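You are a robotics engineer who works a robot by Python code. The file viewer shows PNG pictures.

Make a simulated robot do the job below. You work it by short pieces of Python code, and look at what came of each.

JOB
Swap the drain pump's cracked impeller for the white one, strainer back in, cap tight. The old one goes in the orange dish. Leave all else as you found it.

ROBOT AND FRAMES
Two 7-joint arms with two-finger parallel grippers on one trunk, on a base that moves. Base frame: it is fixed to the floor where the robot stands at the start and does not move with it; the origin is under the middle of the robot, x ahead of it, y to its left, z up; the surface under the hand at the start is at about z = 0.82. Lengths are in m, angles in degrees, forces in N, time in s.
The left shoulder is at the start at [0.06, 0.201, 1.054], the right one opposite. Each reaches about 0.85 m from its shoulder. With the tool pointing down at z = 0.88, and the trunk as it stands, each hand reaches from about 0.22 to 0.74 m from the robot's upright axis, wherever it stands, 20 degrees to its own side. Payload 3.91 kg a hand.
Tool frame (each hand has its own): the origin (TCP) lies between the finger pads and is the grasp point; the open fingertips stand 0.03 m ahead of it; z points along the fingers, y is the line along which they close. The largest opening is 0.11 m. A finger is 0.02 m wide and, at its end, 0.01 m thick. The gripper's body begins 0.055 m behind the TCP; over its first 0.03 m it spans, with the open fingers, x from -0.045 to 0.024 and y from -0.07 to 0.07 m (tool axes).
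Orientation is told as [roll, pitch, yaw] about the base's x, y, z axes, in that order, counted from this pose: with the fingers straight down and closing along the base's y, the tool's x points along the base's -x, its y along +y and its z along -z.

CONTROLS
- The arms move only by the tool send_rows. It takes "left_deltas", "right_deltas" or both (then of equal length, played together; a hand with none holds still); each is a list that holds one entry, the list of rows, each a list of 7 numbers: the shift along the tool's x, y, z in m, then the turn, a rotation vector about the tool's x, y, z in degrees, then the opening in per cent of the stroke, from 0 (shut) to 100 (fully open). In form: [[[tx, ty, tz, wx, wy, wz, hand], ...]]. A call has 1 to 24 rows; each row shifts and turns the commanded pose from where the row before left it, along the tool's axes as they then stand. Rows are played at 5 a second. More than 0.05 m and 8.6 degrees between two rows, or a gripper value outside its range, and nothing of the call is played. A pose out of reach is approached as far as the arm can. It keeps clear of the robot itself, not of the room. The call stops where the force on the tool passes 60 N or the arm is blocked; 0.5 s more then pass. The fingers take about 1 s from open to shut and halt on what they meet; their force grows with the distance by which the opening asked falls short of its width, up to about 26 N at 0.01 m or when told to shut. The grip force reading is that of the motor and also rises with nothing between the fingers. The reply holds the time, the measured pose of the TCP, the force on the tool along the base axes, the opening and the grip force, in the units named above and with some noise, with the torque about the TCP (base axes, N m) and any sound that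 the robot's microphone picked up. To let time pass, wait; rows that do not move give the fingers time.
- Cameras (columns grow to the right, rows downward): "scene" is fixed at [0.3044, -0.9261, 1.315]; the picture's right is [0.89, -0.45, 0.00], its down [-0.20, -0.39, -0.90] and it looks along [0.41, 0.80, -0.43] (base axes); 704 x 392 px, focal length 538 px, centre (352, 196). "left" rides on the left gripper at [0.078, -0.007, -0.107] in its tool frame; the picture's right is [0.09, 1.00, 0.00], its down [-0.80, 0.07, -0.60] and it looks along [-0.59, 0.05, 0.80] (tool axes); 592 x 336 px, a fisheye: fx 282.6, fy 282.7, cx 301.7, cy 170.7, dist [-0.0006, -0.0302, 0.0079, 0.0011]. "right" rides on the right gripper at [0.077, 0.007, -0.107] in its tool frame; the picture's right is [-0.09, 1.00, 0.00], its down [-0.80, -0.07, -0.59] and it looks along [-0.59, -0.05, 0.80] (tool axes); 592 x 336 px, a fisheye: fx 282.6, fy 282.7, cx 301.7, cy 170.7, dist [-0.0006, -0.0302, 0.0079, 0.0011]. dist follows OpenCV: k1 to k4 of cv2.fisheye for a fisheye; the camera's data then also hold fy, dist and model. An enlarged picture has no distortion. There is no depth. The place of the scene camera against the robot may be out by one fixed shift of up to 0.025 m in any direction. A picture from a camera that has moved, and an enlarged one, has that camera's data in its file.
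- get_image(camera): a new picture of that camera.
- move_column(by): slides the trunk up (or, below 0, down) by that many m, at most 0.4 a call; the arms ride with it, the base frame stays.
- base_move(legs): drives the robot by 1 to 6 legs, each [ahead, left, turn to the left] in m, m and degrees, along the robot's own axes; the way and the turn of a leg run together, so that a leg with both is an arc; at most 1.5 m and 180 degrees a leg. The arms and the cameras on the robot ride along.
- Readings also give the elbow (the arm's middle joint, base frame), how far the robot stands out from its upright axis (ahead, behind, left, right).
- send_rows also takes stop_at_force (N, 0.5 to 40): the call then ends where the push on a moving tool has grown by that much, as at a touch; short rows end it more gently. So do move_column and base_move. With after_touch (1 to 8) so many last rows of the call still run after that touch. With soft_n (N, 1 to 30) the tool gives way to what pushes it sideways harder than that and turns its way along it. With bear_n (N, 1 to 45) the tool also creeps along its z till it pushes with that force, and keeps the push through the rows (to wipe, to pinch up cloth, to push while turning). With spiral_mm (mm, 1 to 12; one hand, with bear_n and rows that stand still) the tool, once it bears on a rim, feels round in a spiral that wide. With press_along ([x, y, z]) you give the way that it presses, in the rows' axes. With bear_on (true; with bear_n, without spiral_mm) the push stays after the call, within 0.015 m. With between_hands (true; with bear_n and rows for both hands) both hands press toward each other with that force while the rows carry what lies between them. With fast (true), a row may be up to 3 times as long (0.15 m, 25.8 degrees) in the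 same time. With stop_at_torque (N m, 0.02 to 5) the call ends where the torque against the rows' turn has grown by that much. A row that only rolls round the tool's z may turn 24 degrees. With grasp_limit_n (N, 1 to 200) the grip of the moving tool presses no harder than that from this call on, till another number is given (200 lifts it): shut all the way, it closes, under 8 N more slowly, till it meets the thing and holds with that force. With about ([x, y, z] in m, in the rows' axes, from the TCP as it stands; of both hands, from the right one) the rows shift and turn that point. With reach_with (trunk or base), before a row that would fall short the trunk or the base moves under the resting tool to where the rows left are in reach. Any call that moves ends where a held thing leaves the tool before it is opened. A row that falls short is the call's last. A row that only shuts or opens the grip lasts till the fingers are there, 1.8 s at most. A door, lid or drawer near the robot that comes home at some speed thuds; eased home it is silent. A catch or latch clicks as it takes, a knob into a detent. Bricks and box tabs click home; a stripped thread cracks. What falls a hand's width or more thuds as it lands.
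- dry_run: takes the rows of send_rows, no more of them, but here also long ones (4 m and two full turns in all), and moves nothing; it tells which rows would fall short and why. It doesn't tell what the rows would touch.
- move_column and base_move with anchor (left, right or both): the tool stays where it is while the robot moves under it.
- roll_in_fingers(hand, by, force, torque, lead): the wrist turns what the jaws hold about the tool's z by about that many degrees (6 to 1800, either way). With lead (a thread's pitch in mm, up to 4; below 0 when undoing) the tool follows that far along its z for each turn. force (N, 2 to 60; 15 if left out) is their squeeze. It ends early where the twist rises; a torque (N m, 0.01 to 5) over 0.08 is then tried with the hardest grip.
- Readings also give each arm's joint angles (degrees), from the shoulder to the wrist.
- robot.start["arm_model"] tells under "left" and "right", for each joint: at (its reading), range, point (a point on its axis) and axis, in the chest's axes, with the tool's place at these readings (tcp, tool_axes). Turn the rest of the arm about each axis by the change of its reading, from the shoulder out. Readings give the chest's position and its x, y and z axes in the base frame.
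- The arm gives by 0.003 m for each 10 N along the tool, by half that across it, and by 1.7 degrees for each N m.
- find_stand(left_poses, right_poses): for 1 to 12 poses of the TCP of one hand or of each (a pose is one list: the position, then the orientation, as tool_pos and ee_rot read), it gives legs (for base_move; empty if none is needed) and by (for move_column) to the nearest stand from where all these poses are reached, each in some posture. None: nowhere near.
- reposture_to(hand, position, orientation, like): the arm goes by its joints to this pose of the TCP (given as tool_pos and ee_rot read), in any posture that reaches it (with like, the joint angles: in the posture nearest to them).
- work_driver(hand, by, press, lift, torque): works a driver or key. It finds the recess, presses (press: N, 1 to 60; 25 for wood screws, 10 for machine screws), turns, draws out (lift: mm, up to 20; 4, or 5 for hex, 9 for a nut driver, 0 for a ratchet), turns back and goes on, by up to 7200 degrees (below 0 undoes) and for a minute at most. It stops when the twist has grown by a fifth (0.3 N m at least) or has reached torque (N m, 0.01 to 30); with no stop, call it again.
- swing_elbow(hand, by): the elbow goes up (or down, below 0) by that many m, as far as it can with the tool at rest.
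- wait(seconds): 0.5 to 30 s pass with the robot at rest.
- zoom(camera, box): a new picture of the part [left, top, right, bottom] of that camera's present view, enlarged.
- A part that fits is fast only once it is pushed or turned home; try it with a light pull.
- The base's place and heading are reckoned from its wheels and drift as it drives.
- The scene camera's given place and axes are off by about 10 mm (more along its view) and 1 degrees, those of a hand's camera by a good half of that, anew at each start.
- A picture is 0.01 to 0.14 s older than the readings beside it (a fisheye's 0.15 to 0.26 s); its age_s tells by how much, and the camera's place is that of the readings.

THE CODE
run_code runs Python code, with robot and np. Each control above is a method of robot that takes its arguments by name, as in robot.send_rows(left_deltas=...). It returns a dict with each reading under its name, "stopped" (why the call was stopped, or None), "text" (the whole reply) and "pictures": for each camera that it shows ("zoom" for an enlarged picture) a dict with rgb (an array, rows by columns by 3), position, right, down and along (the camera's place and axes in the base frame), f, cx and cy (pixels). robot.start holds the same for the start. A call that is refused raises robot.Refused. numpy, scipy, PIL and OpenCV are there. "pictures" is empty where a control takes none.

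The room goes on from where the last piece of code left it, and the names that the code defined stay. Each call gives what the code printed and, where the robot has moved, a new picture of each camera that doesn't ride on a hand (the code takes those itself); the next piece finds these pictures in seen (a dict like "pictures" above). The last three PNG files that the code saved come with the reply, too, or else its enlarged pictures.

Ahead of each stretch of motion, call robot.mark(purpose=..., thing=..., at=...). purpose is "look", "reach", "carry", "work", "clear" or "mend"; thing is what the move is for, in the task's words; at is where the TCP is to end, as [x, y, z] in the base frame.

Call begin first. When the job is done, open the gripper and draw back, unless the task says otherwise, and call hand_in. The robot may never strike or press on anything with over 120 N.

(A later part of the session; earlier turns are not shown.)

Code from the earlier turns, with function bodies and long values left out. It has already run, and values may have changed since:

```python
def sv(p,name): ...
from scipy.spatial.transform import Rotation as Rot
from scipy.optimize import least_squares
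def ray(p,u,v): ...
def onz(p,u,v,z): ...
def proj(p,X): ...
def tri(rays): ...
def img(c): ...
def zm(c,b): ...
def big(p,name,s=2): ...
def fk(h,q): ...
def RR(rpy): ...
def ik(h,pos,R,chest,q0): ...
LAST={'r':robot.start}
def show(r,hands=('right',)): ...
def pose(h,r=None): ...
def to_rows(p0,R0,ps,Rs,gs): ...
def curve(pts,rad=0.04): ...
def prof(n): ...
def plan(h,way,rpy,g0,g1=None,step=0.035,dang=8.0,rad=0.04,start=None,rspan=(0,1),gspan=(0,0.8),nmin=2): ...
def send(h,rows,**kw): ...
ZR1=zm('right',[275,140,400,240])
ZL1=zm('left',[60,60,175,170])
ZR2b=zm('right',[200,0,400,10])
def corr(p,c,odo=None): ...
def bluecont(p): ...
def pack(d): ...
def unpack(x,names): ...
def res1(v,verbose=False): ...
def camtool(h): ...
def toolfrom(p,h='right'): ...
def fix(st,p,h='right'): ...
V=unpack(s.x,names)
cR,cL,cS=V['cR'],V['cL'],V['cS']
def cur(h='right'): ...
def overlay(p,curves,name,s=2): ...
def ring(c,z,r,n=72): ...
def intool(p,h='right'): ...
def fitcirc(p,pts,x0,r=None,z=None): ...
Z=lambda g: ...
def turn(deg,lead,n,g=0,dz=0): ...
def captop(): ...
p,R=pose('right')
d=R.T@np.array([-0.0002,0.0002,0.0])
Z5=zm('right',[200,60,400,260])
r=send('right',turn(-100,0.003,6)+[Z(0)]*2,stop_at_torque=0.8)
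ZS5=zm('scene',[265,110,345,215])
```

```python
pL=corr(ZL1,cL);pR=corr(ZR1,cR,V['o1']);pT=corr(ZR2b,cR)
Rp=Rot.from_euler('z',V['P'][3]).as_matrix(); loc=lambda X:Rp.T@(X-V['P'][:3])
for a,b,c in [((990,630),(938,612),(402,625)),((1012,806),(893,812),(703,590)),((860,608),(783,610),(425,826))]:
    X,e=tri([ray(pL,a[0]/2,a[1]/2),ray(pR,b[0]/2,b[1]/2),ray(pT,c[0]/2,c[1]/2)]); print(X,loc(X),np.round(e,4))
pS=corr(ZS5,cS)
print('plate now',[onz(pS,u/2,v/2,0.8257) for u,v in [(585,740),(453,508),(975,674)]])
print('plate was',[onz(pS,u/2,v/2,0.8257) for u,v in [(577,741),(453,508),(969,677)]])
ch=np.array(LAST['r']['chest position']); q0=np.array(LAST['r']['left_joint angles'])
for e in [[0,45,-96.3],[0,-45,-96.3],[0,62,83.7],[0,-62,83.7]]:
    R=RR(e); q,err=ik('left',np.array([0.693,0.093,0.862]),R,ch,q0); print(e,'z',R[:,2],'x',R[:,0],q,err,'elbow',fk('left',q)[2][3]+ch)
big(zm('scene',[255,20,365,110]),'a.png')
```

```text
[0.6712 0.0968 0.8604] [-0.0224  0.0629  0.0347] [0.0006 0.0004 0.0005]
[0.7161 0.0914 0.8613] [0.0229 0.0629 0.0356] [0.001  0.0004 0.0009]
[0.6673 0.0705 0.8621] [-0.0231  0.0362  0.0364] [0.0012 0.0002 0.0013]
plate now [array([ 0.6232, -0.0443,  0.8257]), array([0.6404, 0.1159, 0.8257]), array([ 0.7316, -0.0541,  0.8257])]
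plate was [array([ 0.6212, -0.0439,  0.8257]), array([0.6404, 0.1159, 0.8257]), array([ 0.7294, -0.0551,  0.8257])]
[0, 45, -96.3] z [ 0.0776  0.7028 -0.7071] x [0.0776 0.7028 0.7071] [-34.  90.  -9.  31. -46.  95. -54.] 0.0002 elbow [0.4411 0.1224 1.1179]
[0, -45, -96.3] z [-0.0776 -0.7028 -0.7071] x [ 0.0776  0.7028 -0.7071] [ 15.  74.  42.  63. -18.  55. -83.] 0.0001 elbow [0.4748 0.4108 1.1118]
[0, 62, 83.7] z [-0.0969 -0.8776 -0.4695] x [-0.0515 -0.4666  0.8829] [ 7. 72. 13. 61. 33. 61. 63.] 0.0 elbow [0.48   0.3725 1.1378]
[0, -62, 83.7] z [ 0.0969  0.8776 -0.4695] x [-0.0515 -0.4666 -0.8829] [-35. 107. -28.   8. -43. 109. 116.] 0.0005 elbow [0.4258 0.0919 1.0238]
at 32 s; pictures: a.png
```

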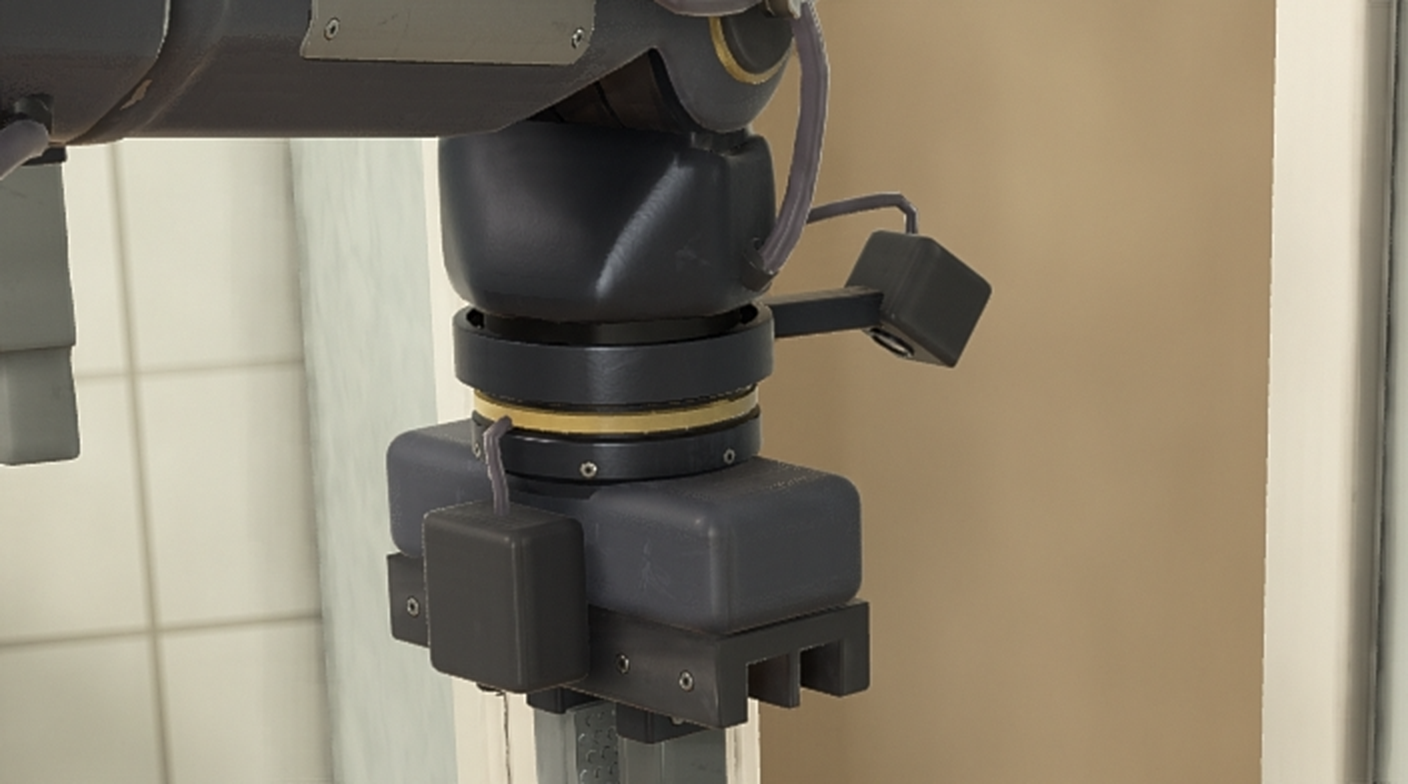

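```python
for a in [(902,335),(905,305),(930,268),(970,256)]:
  for b in [(1063,470),(1080,378),(1130,345),(1020,608)]:
    X,e=tri([ray(pS,a[0]/2,a[1]/2),ray(pT,b[0]/2,b[1]/2)]); print(a,b,X,loc(X),np.round(e,4))
big(zm('left',[90,110,260,230]),'a.png');big(zm('scene',[315,130,410,210]),'b.png')
```

```text
(902, 335) (1063, 470) [0.7736 0.094  0.864 ] [0.0796 0.0723 0.0383] [0.0034 0.0034]
(902, 335) (1080, 378) [0.7776 0.1038 0.8598] [0.0824 0.0826 0.0341] [0.0038 0.0038]
(902, 335) (1130, 345) [0.7819 0.1069 0.8588] [0.0864 0.0861 0.0331] [0.0009 0.0009]
(902, 335) (1020, 608) [0.7661 0.0788 0.8704] [0.074  0.0563 0.0447] [0.0041 0.0041]
(905, 305) (1063, 470) [0.7728 0.0937 0.8733] [0.0789 0.072  0.0476] [0.0052 0.0052]
(905, 305) (1080, 378) [0.7767 0.1032 0.8693] [0.0816 0.0819 0.0436] [0.0055 0.0055]
(905, 305) (1130, 345) [0.7809 0.1062 0.8684] [0.0854 0.0853 0.0427] [0.0027 0.0027]
(905, 305) (1020, 608) [0.7656 0.079  0.8794] [0.0735 0.0565 0.0537] [0.0058 0.0058]
(930, 268) (1063, 470) [0.7752 0.0924 0.8836] [0.0814 0.0709 0.0579] [0.0103 0.0103]
(930, 268) (1080, 378) [0.7789 0.1015 0.8799] [0.084  0.0804 0.0542] [0.0107 0.0107]
(930, 268) (1130, 345) [0.783  0.1045 0.8788] [0.0878 0.0838 0.0531] [0.0081 0.0081]
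(930, 268) (1020, 608) [0.7682 0.0782 0.8894] [0.0762 0.056  0.0637] [0.0109 0.0109]
(970, 256) (1063, 470) [0.7808 0.0903 0.8854] [0.0872 0.0695 0.0597] [0.0166 0.0166]
(970, 256) (1080, 378) [0.7845 0.0994 0.8818] [0.0898 0.079  0.0561] [0.017 0.017]
(970, 256) (1130, 345) [0.7888 0.1024 0.8805] [0.0937 0.0825 0.0548] [0.0144 0.0144]
(970, 256) (1020, 608) [0.7737 0.0762 0.8912] [0.0819 0.0546 0.0655] [0.017 0.017]
at 32 s; pictures: a.png, b.png
```

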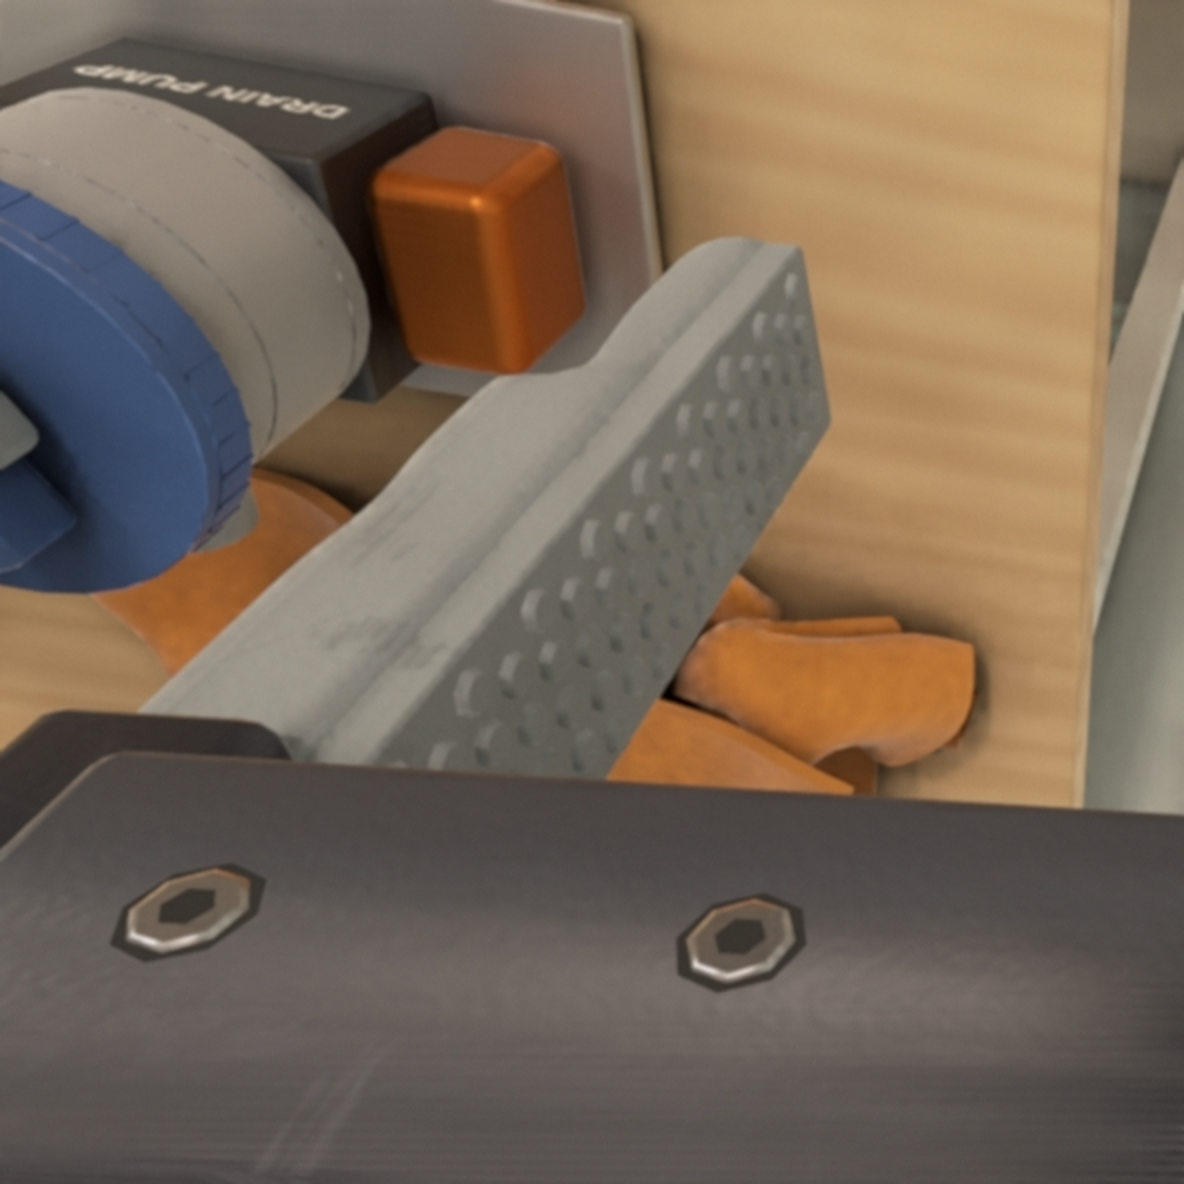

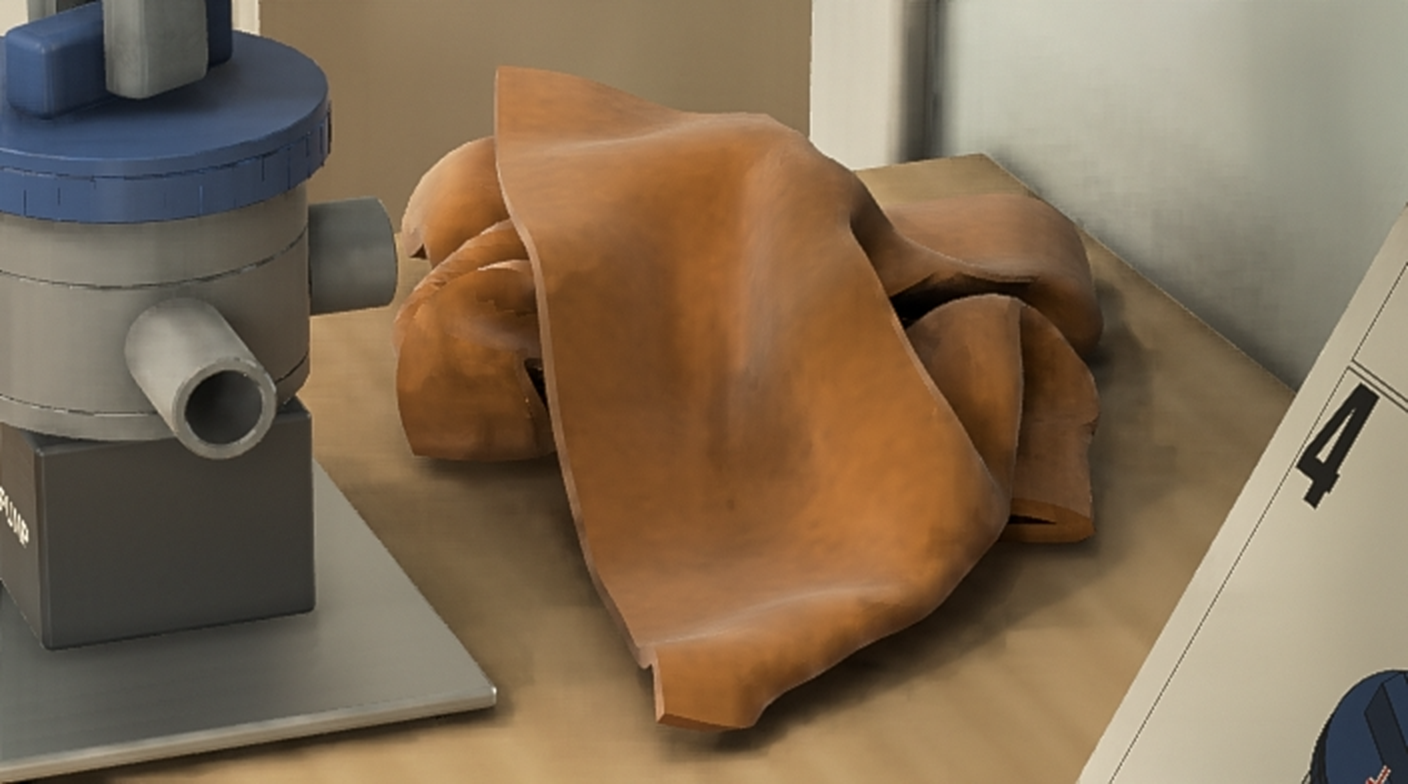

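```python
PY=-6.2; P0=np.array([0.6865,0.032,0.8257])
Wp=lambda *l:P0+Rot.from_euler('z',PY,degrees=True).apply(l)
eL=[0,-45,PY-90]; zL=RR(eL)[:,2]; G=Wp(0,0.0652,0.0372)
lrows=plan('left',[G-0.12*zL,G-0.045*zL],eL,100,66,start=cur('left'),dang=8.4,rspan=(0,0.95))
rrows=[Z(25),Z(50),Z(68),Z(68),Z(68)]+[[0,0,0,0,0,a,68] for a in (10,20,23,23,23,23,22,18,12,6)]
n=len(lrows); print(n,len(rrows)); rrows+= [Z(68)]*(n-len(rrows))
print(robot.dry_run(left_deltas=[lrows],right_deltas=[rrows])['text'])
```

```text
16 15
every row is in reach
at 32 s; pictures: scene
```

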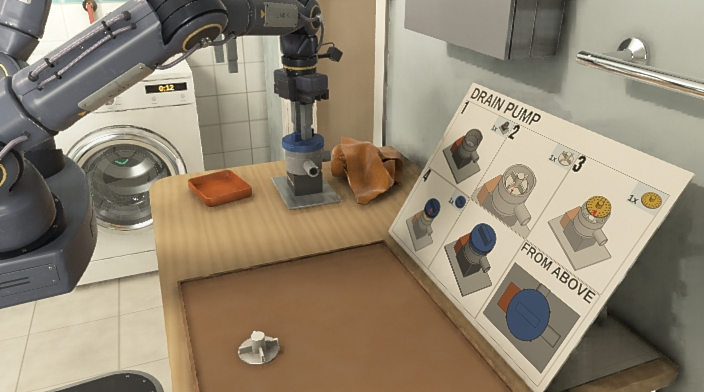

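```python
rrows[0]=Z(68);rrows[1]=Z(68)
robot.mark(purpose='reach',thing="drain pump (to steady it)",at=list(map(float,G)))
r=show(robot.send_rows(left_deltas=[lrows],right_deltas=[rrows]),('left','right')); print(cur('left'),cur(),captop()[0])
Z6=zm('right',[200,60,400,260]); big(Z6,'a.png'); ZS6=zm('scene',[265,110,345,215]); big(ZS6,'b.png'); ZL6=zm('left',[195,20,405,230]); big(ZL6,'c.png')
```

```text
t=36.1 stopped=None
 left: pos [0.6971, 0.1297, 0.8958] rot [0.0, -44.7, -96.2] F [-0.2, 0.7, 0.0] T [-0.01, 0.0, 0.06] open 0.073 grip 0.0 q [16.4, 67.2, 38.9, 64.4, -12.7, 58.6, -86.2]
 right: pos [0.6862, 0.0328, 0.9712] rot [0.0, 0.1, 20.3] F [-0.6, -0.1, -0.5] T [0.01, 0.01, 0.01] open 0.0749 grip 0.0 q [-15.2, 52.5, 5.7, 63.1, -24.7, 73.0, 7.7] {"left joints allow a turn about the tool's z of": [100.0, -290.0], "right joints allow a turn about the tool's z of": [200.0, -190.0]}
[  0.6989   0.1286   0.8952  -0.1864 -44.6624 -96.1527] [ 0.6854  0.0312  0.971   0.0445  0.2284 20.2358] 160.1095890410959
at 36 s; pictures: scene, a.png, b.png, c.png
```

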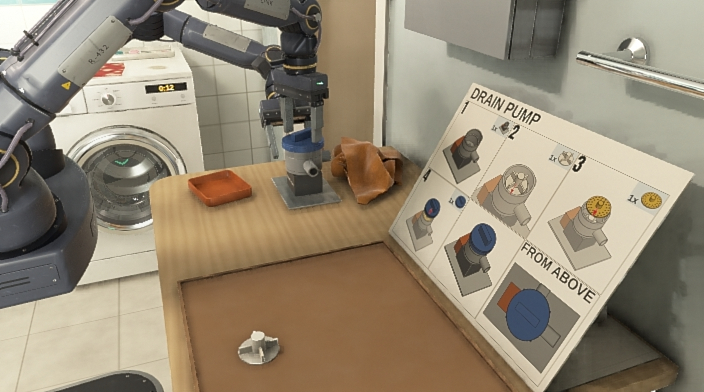

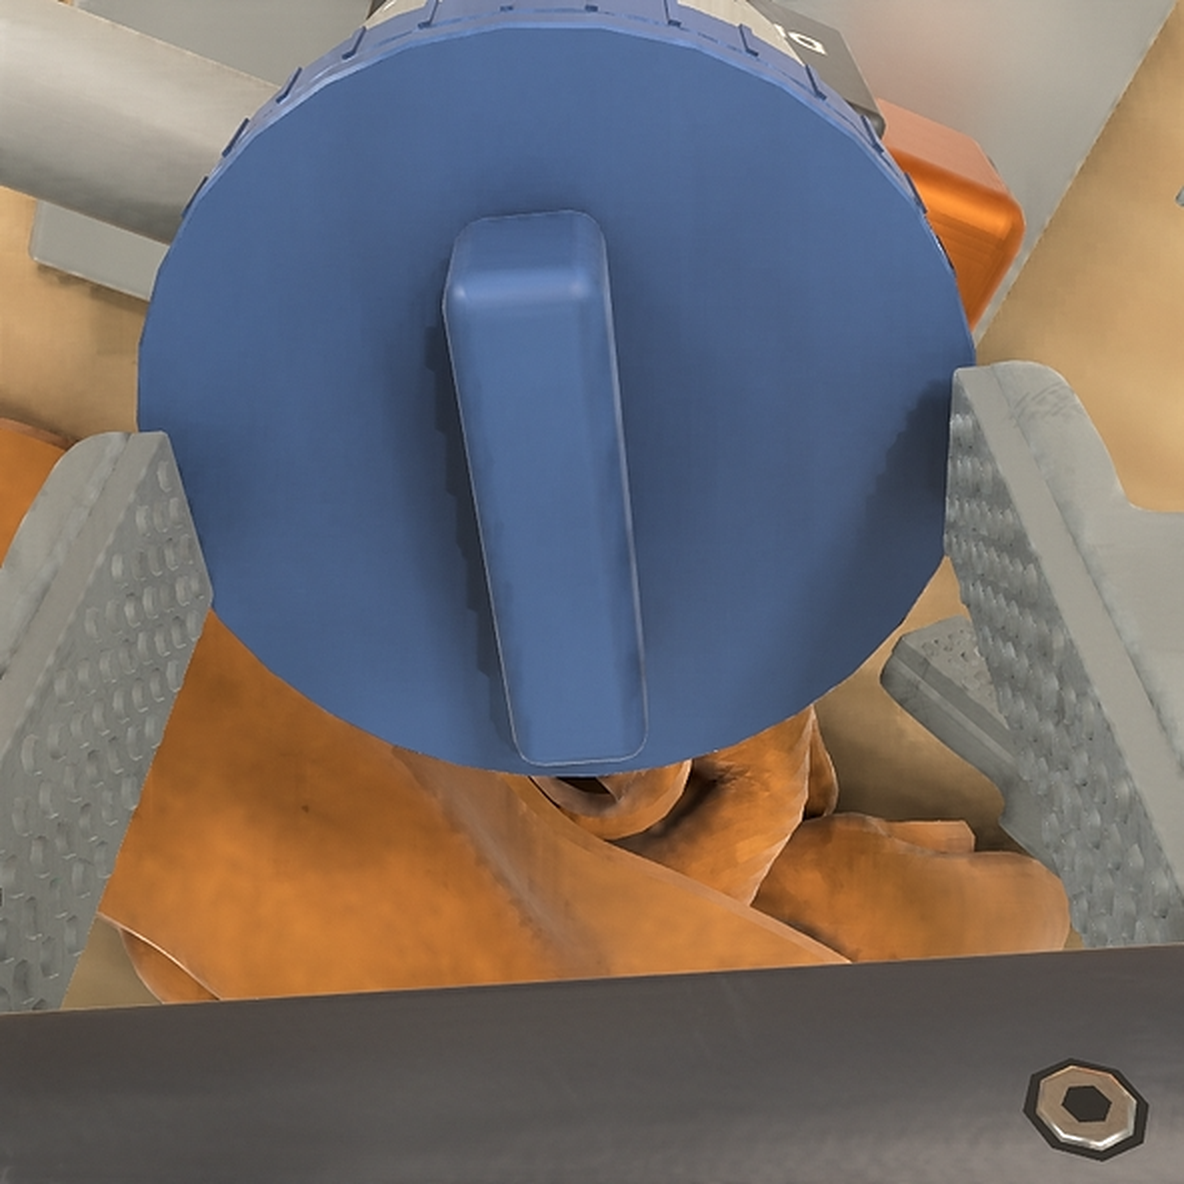

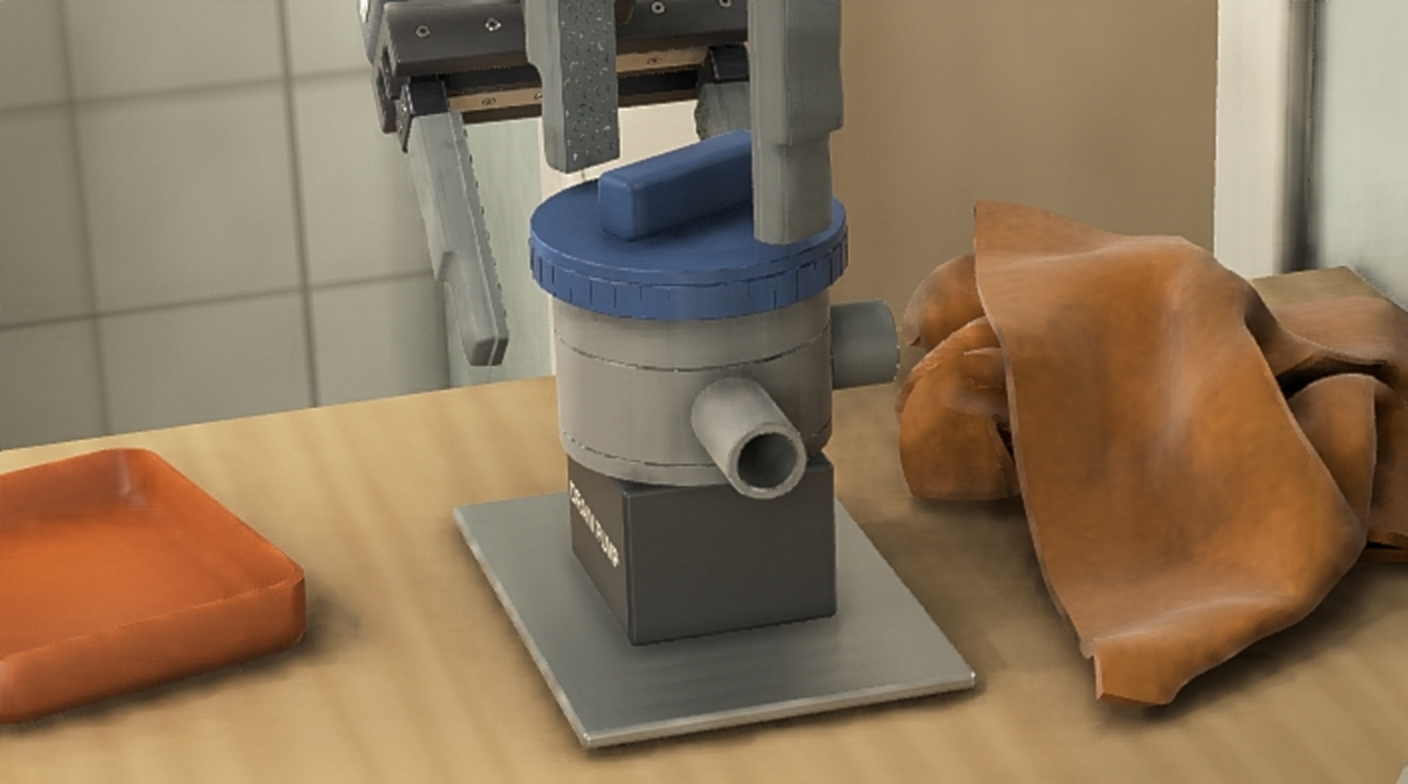

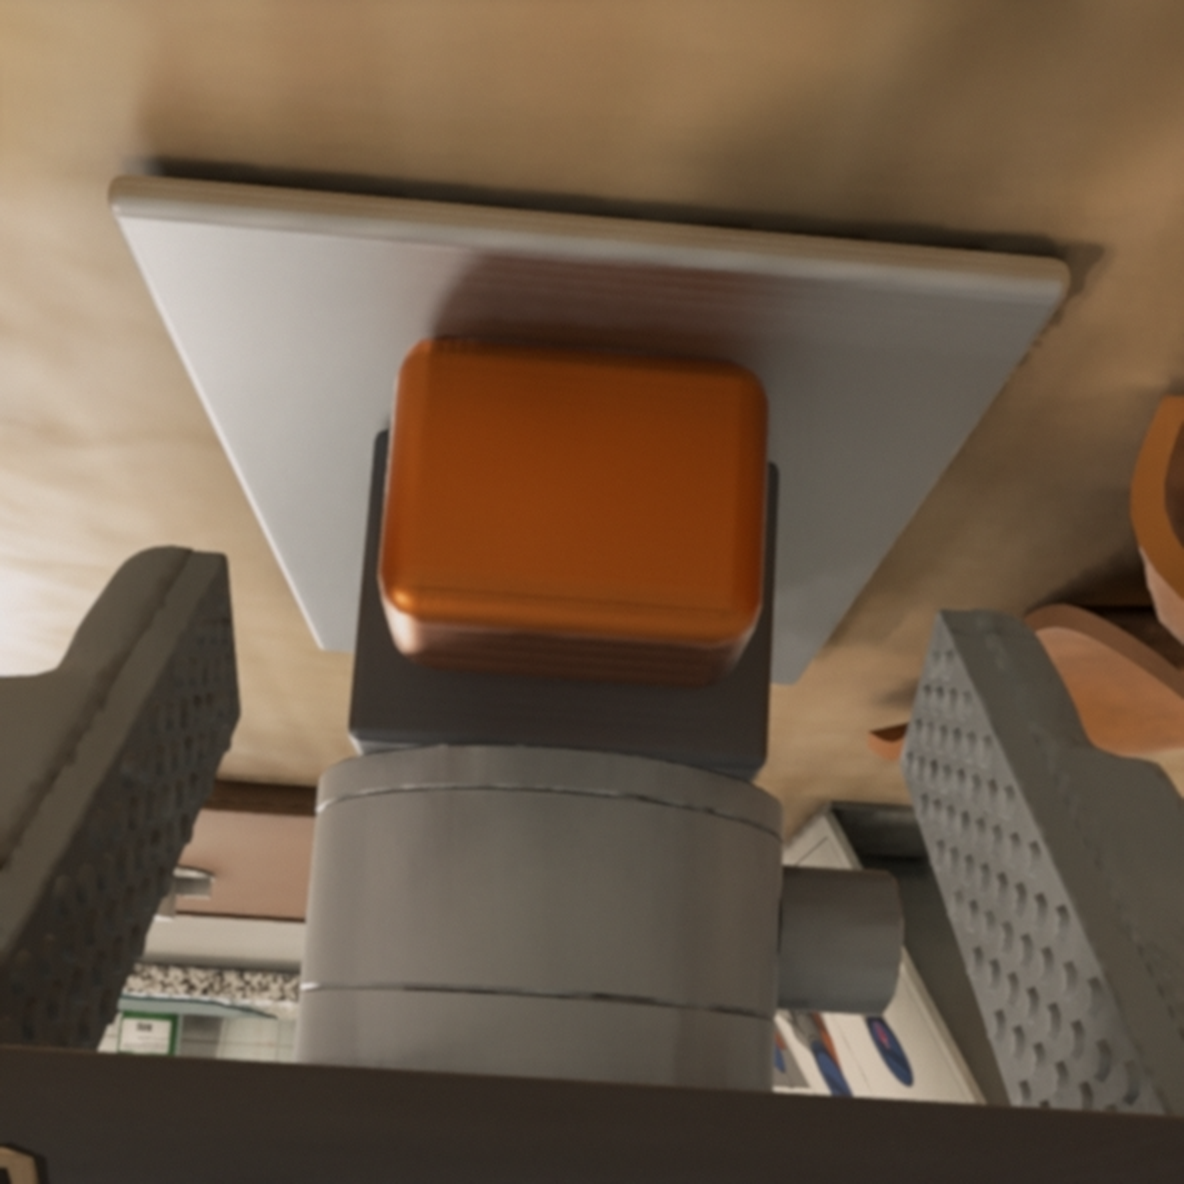

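```python
def nomtool(p,h):
    q=dict(p); t,A=camtool(h); q.update(position=t,right=A[:,0],down=A[:,1],along=A[:,2]); return q
pl=np.array([0.698,0.1291,0.8955]);Rl=RR([-0.1,-44.7,-96.2])
def f(x):
    c=x[:6]; p=corr(nomtool(ZL6,'left'),c); out=[]
    Rw=Rot.from_rotvec(x[9:12]).as_matrix()@Rot.from_euler('z',PY,degrees=True).as_matrix()
    W=lambda *l:Rl.T@(P0+x[6:9]+Rw@np.array(l)-pl)
    a,b,bx,by,bh=V['D'][:5]
    for X,uv in [(W(-a,b,0),(109,207)),(W(a,b,0),(1068,295)),(W(-a,-b,0),(319,650)),(W(a,-b,0),(798,685)),(W(-bx,by,0),(377,430)),(W(bx,by,0),(779,463)),(W(-bx,by,bh),(348,737)),(W(bx,by,bh),(765,772)),
                 ([0.0098,-0.0373,0.0299],(226,553)),([-0.0098,-0.0373,0.0299],(241,716)),([0.0098,0.0373,0.0299],(939,611)),([-0.0098,0.0373,0.0299],(900,767))]:
        out.extend((proj(p,np.array(X))[0]*2-uv)/2.5)
    return np.r_[out,(c-cL)/np.r_[[0.003]*3,[0.005]*3],x[6:9]/0.001,x[9:12]/[0.003,0.003,0.01]]
s=least_squares(f,np.r_[cL,np.zeros(6)],x_scale=0.001); print(s.x,s.cost,np.degrees(s.x[11])); cL=s.x[:6]
dG=Rl.T@(P0+s.x[6:9]+Rot.from_rotvec(s.x[9:12]).apply(G-P0)-pl); print('dG',dG)
c=bluecont(Z6)*2; k=((c[:,1]>260)&(c[:,1]<420)&(c[:,0]<170))|((c[:,1]>290)&(c[:,1]<355)&(c[:,0]>900))|((c[:,1]>630)); e=c[k][::15]/2
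print(fitcirc(intool(Z6),e,[0,0,0.032,0.0426],r=0.0426))
pt=intool(Z6);print([onz(pt,u/2,v/2,0.02) for u,v in [(443,300),(512,735),(648,725),(610,290)]])
```

```text
[ 0.0026  0.0031  0.0093  0.0022 -0.0015  0.0006 -0.0003 -0.0005  0.0011
  0.0012 -0.0005  0.0028] 9.28845590737183 0.16170896110167476
dG [-0.0015 -0.0013  0.0457]
(array([ 0.0002, -0.0008,  0.0352,  0.0426]), np.float64(0.125))
[array([ 0.0248, -0.0078,  0.02  ]), array([-0.0232, -0.0077,  0.02  ]), array([-0.0231,  0.0065,  0.02  ]), array([0.0245, 0.0065, 0.02  ])]
at 36 s; pictures: none, as the robot has not moved
```

```python
lrows=[[*(dG*f),0,0,0,g] for f,g in [(0.25,64),(0.35,60),(0.27,58),(0.13,56)]]+[Z(52),Z(0),Z(0),Z(0)]
lrows=[list(map(float,x)) for x in lrows]
rrows=[[0.0003,-0.0008,0.002,0,0,0,55],Z(42),Z(32),Z(26),Z(22),Z(0),Z(0),Z(0)]
r=show(robot.send_rows(left_deltas=[lrows],right_deltas=[rrows]),('left','right')); print(cur('left'),cur(),captop()[0])
Z6=zm('right',[200,60,400,260]); big(Z6,'a.png'); ZS6=zm('scene',[265,110,345,215]); big(ZS6,'b.png'); ZL7=zm('left',[195,20,405,230]); big(ZL7,'c.png')
```

```text
t=38.8 stopped=None
 left: pos [0.6931, 0.0957, 0.8656] rot [0.0, -45.0, -96.1] F [1.5, -0.2, 1.5] T [0.02, -0.04, -0.02] open 0.048 grip 25.9 q [14.0, 71.2, 37.8, 64.8, -13.4, 53.5, -85.6]
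 right: pos [0.6865, 0.0318, 0.9708] rot [0.1, 0.5, 20.3] F [0.0, 0.3, 1.8] T [0.04, 0.0, 0.06] open 0.0131 grip 26.5 q [-15.0, 52.6, 5.7, 63.1, -24.6, 73.1, 7.5] {'left_mean force': [0.86, -0.17, -0.35], 'right_mean force': [-0.24, 0.76, 1.3], "left joints allow a turn about the tool's z of": [100.0, -290.0], "right joints allow a turn about the tool's z of": [200.0, -190.0]}
[  0.6915   0.0955   0.865   -0.0741 -44.9464 -96.0759] [ 0.6847  0.0315  0.9696 -0.0508  0.4201 20.2447] 160.11330049261085
at 39 s; pictures: scene, a.png, b.png, c.png
```

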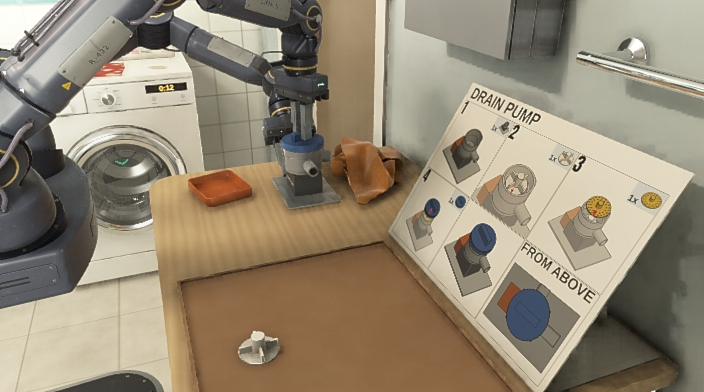

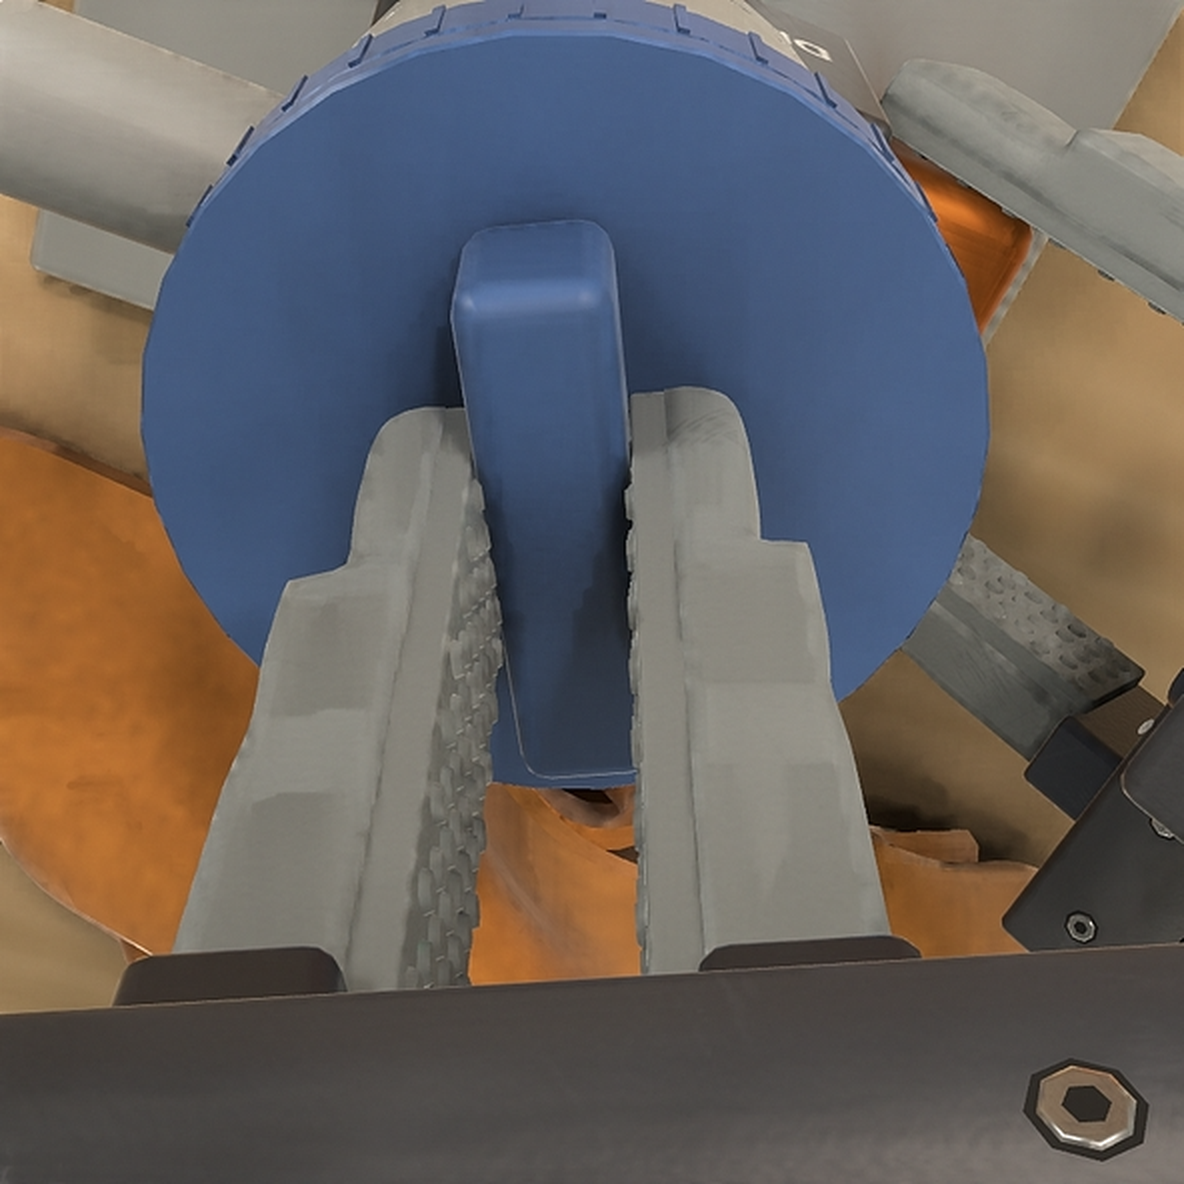

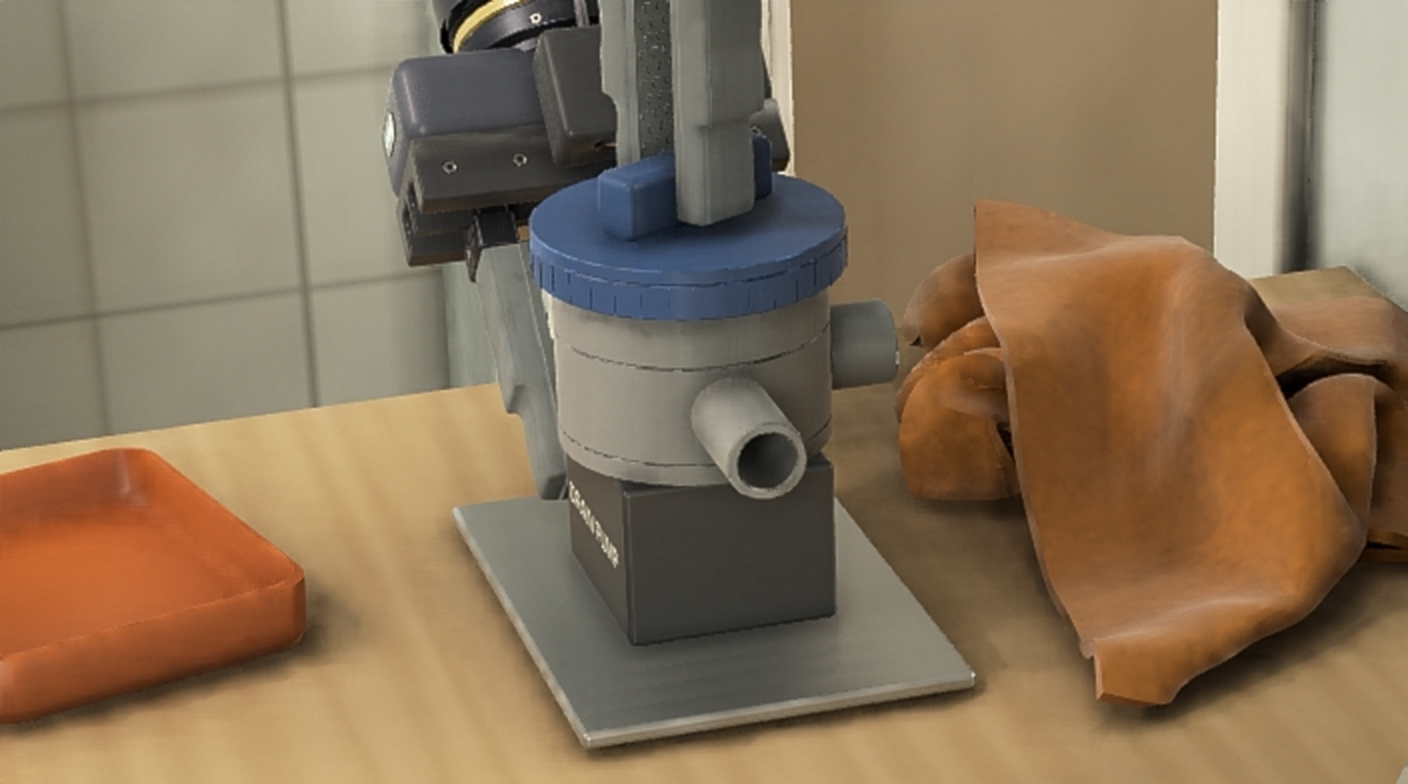

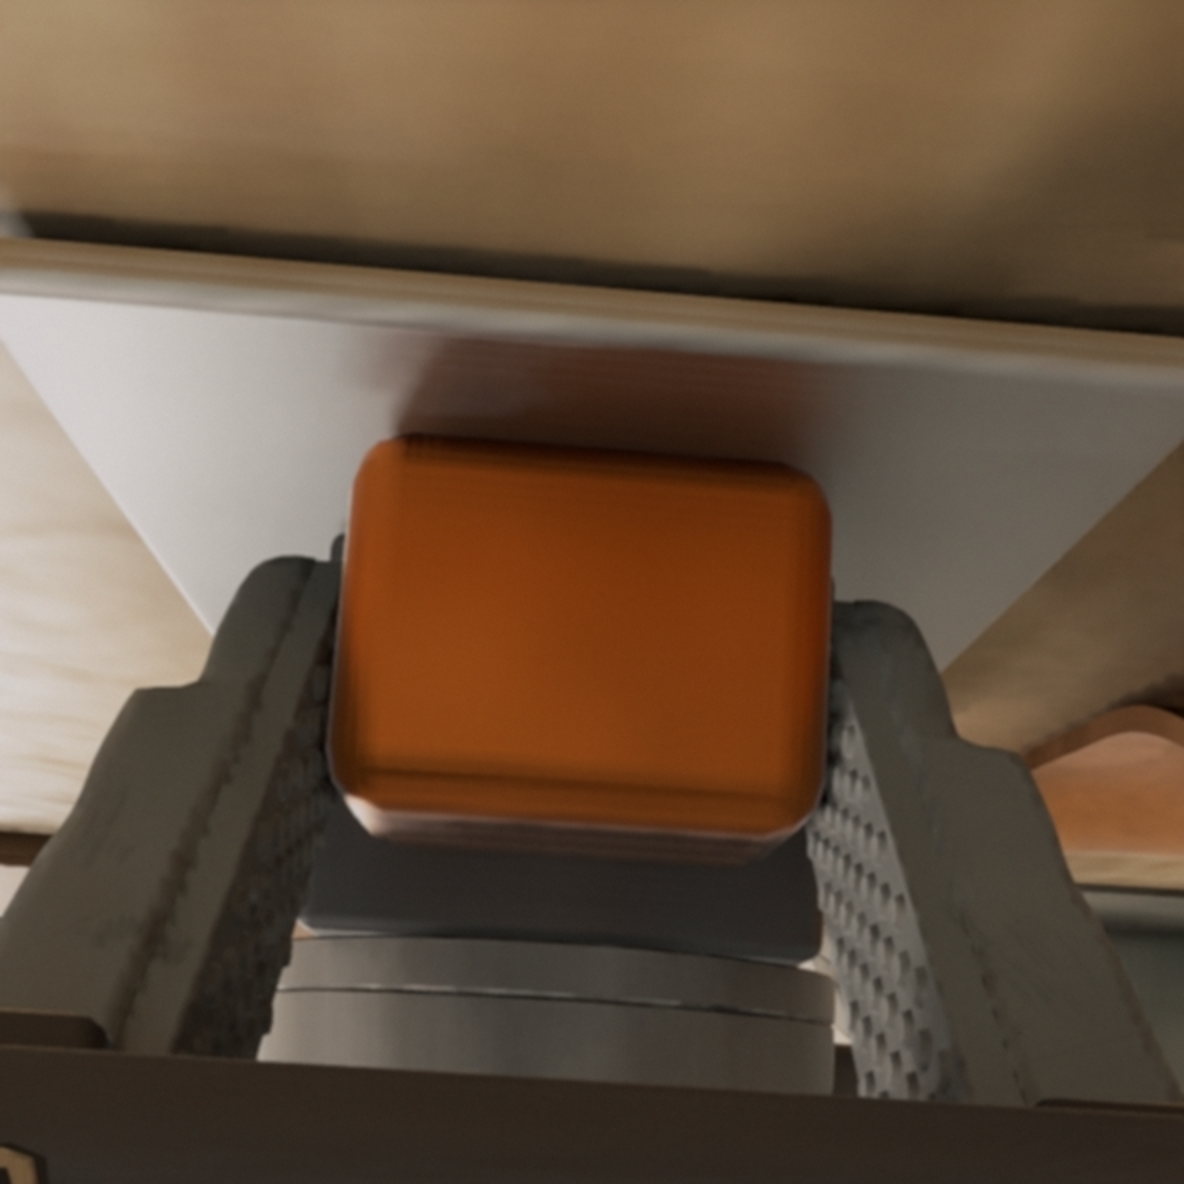

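```python
robot.mark(purpose='work',thing="drain pump's cap",at=[0.686,0.0317,0.973])
rows=turn(-85,0.003,5,dz=-0.002)
r=send('right',rows+[Z(0)]*2,stop_at_torque=0.8); print(cur(),captop()[0])
ZS5=zm('scene',[265,110,345,215]); big(ZS5,'b.png')
```

```text
t=40.6 stopped=None
 right: pos [0.6881, 0.0315, 0.9727] rot [0.2, 0.1, 105.4] F [0.7, -0.3, -0.1] T [0.01, 0.0, 0.04] open 0.0131 grip 25.8 q [-7.2, 54.0, 22.0, 63.1, -37.5, 76.9, -71.0] {'left_mean force': [1.61, 1.27, 0.07], 'right_mean force': [0.01, -0.31, -0.17], "right joints allow a turn about the tool's z of": [280.0, -110.0]}
[  0.6852   0.0319   0.9715   0.2085   0.1706 105.3764] 155.7572463768116
at 41 s; pictures: scene, b.png
```

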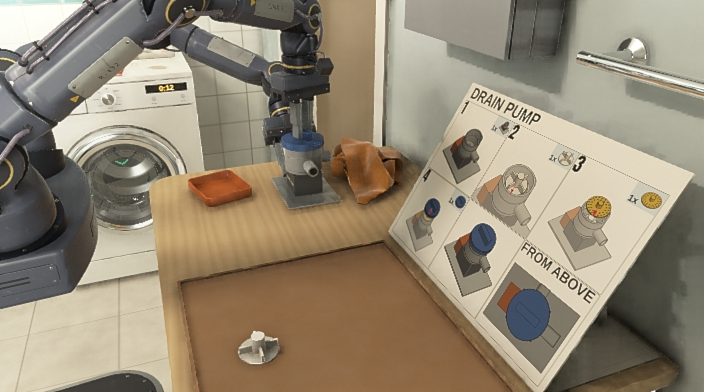

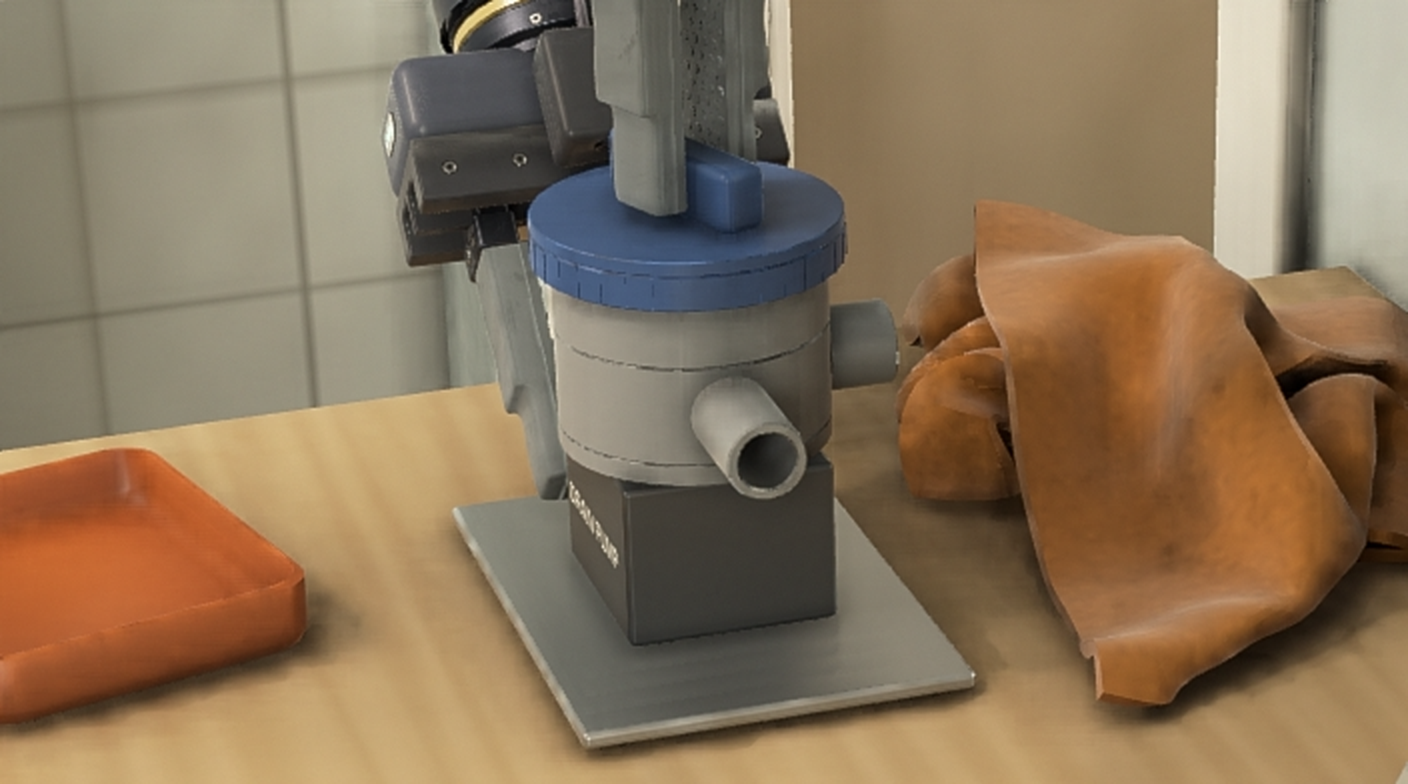

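```python
CAPT=np.array([0.50,-0.125])
robot.mark(purpose='carry',thing="drain pump's cap",at=[0.50,-0.125,0.868])
r=send('right',[[0,0,-0.004,0,0,0,0]]*2,stop_at_force=5)
if not r['stopped'] and r['right_contact_force'][2]>-2.5:
    st=cur()
    rows=plan('right',[[st[0],st[1],1.025],[0.56,-0.075,1.0],[*CAPT,0.93],[*CAPT,0.878]],[0,0,90],0,start=st,rad=0.03)
    r=send('right',rows); print(cur())
ZS7=zm('scene',[270,120,340,185]); big(ZS7,'a.png'); ZS8=zm('scene',[200,200,320,280]); big(ZS8,'b.png')
```

```text
t=41.5 stopped=None
 right: pos [0.6859, 0.0314, 0.9822] rot [0.1, 0.1, 105.3] F [-0.1, -0.7, -0.9] T [0.02, -0.01, -0.02] open 0.0131 grip 25.6 q [-7.5, 53.5, 22.1, 62.5, -37.2, 77.9, -71.2] {"right joints allow a turn about the tool's z of": [280.0, -110.0]}
t=44.5 stopped=None
 right: pos [0.501, -0.1265, 0.8781] rot [0.1, -0.2, 90.0] F [-0.1, -0.1, 0.0] T [0.03, -0.01, 0.03] open 0.0131 grip 26.1 q [13.5, 29.7, 14.4, 117.2, -42.8, 42.0, -56.7] {"right joints allow a turn about the tool's z of": [320.0, -130.0]}
[ 0.501  -0.1262  0.8786  0.1104  0.0059 90.0086]
at 45 s; pictures: scene, a.png, b.png
```

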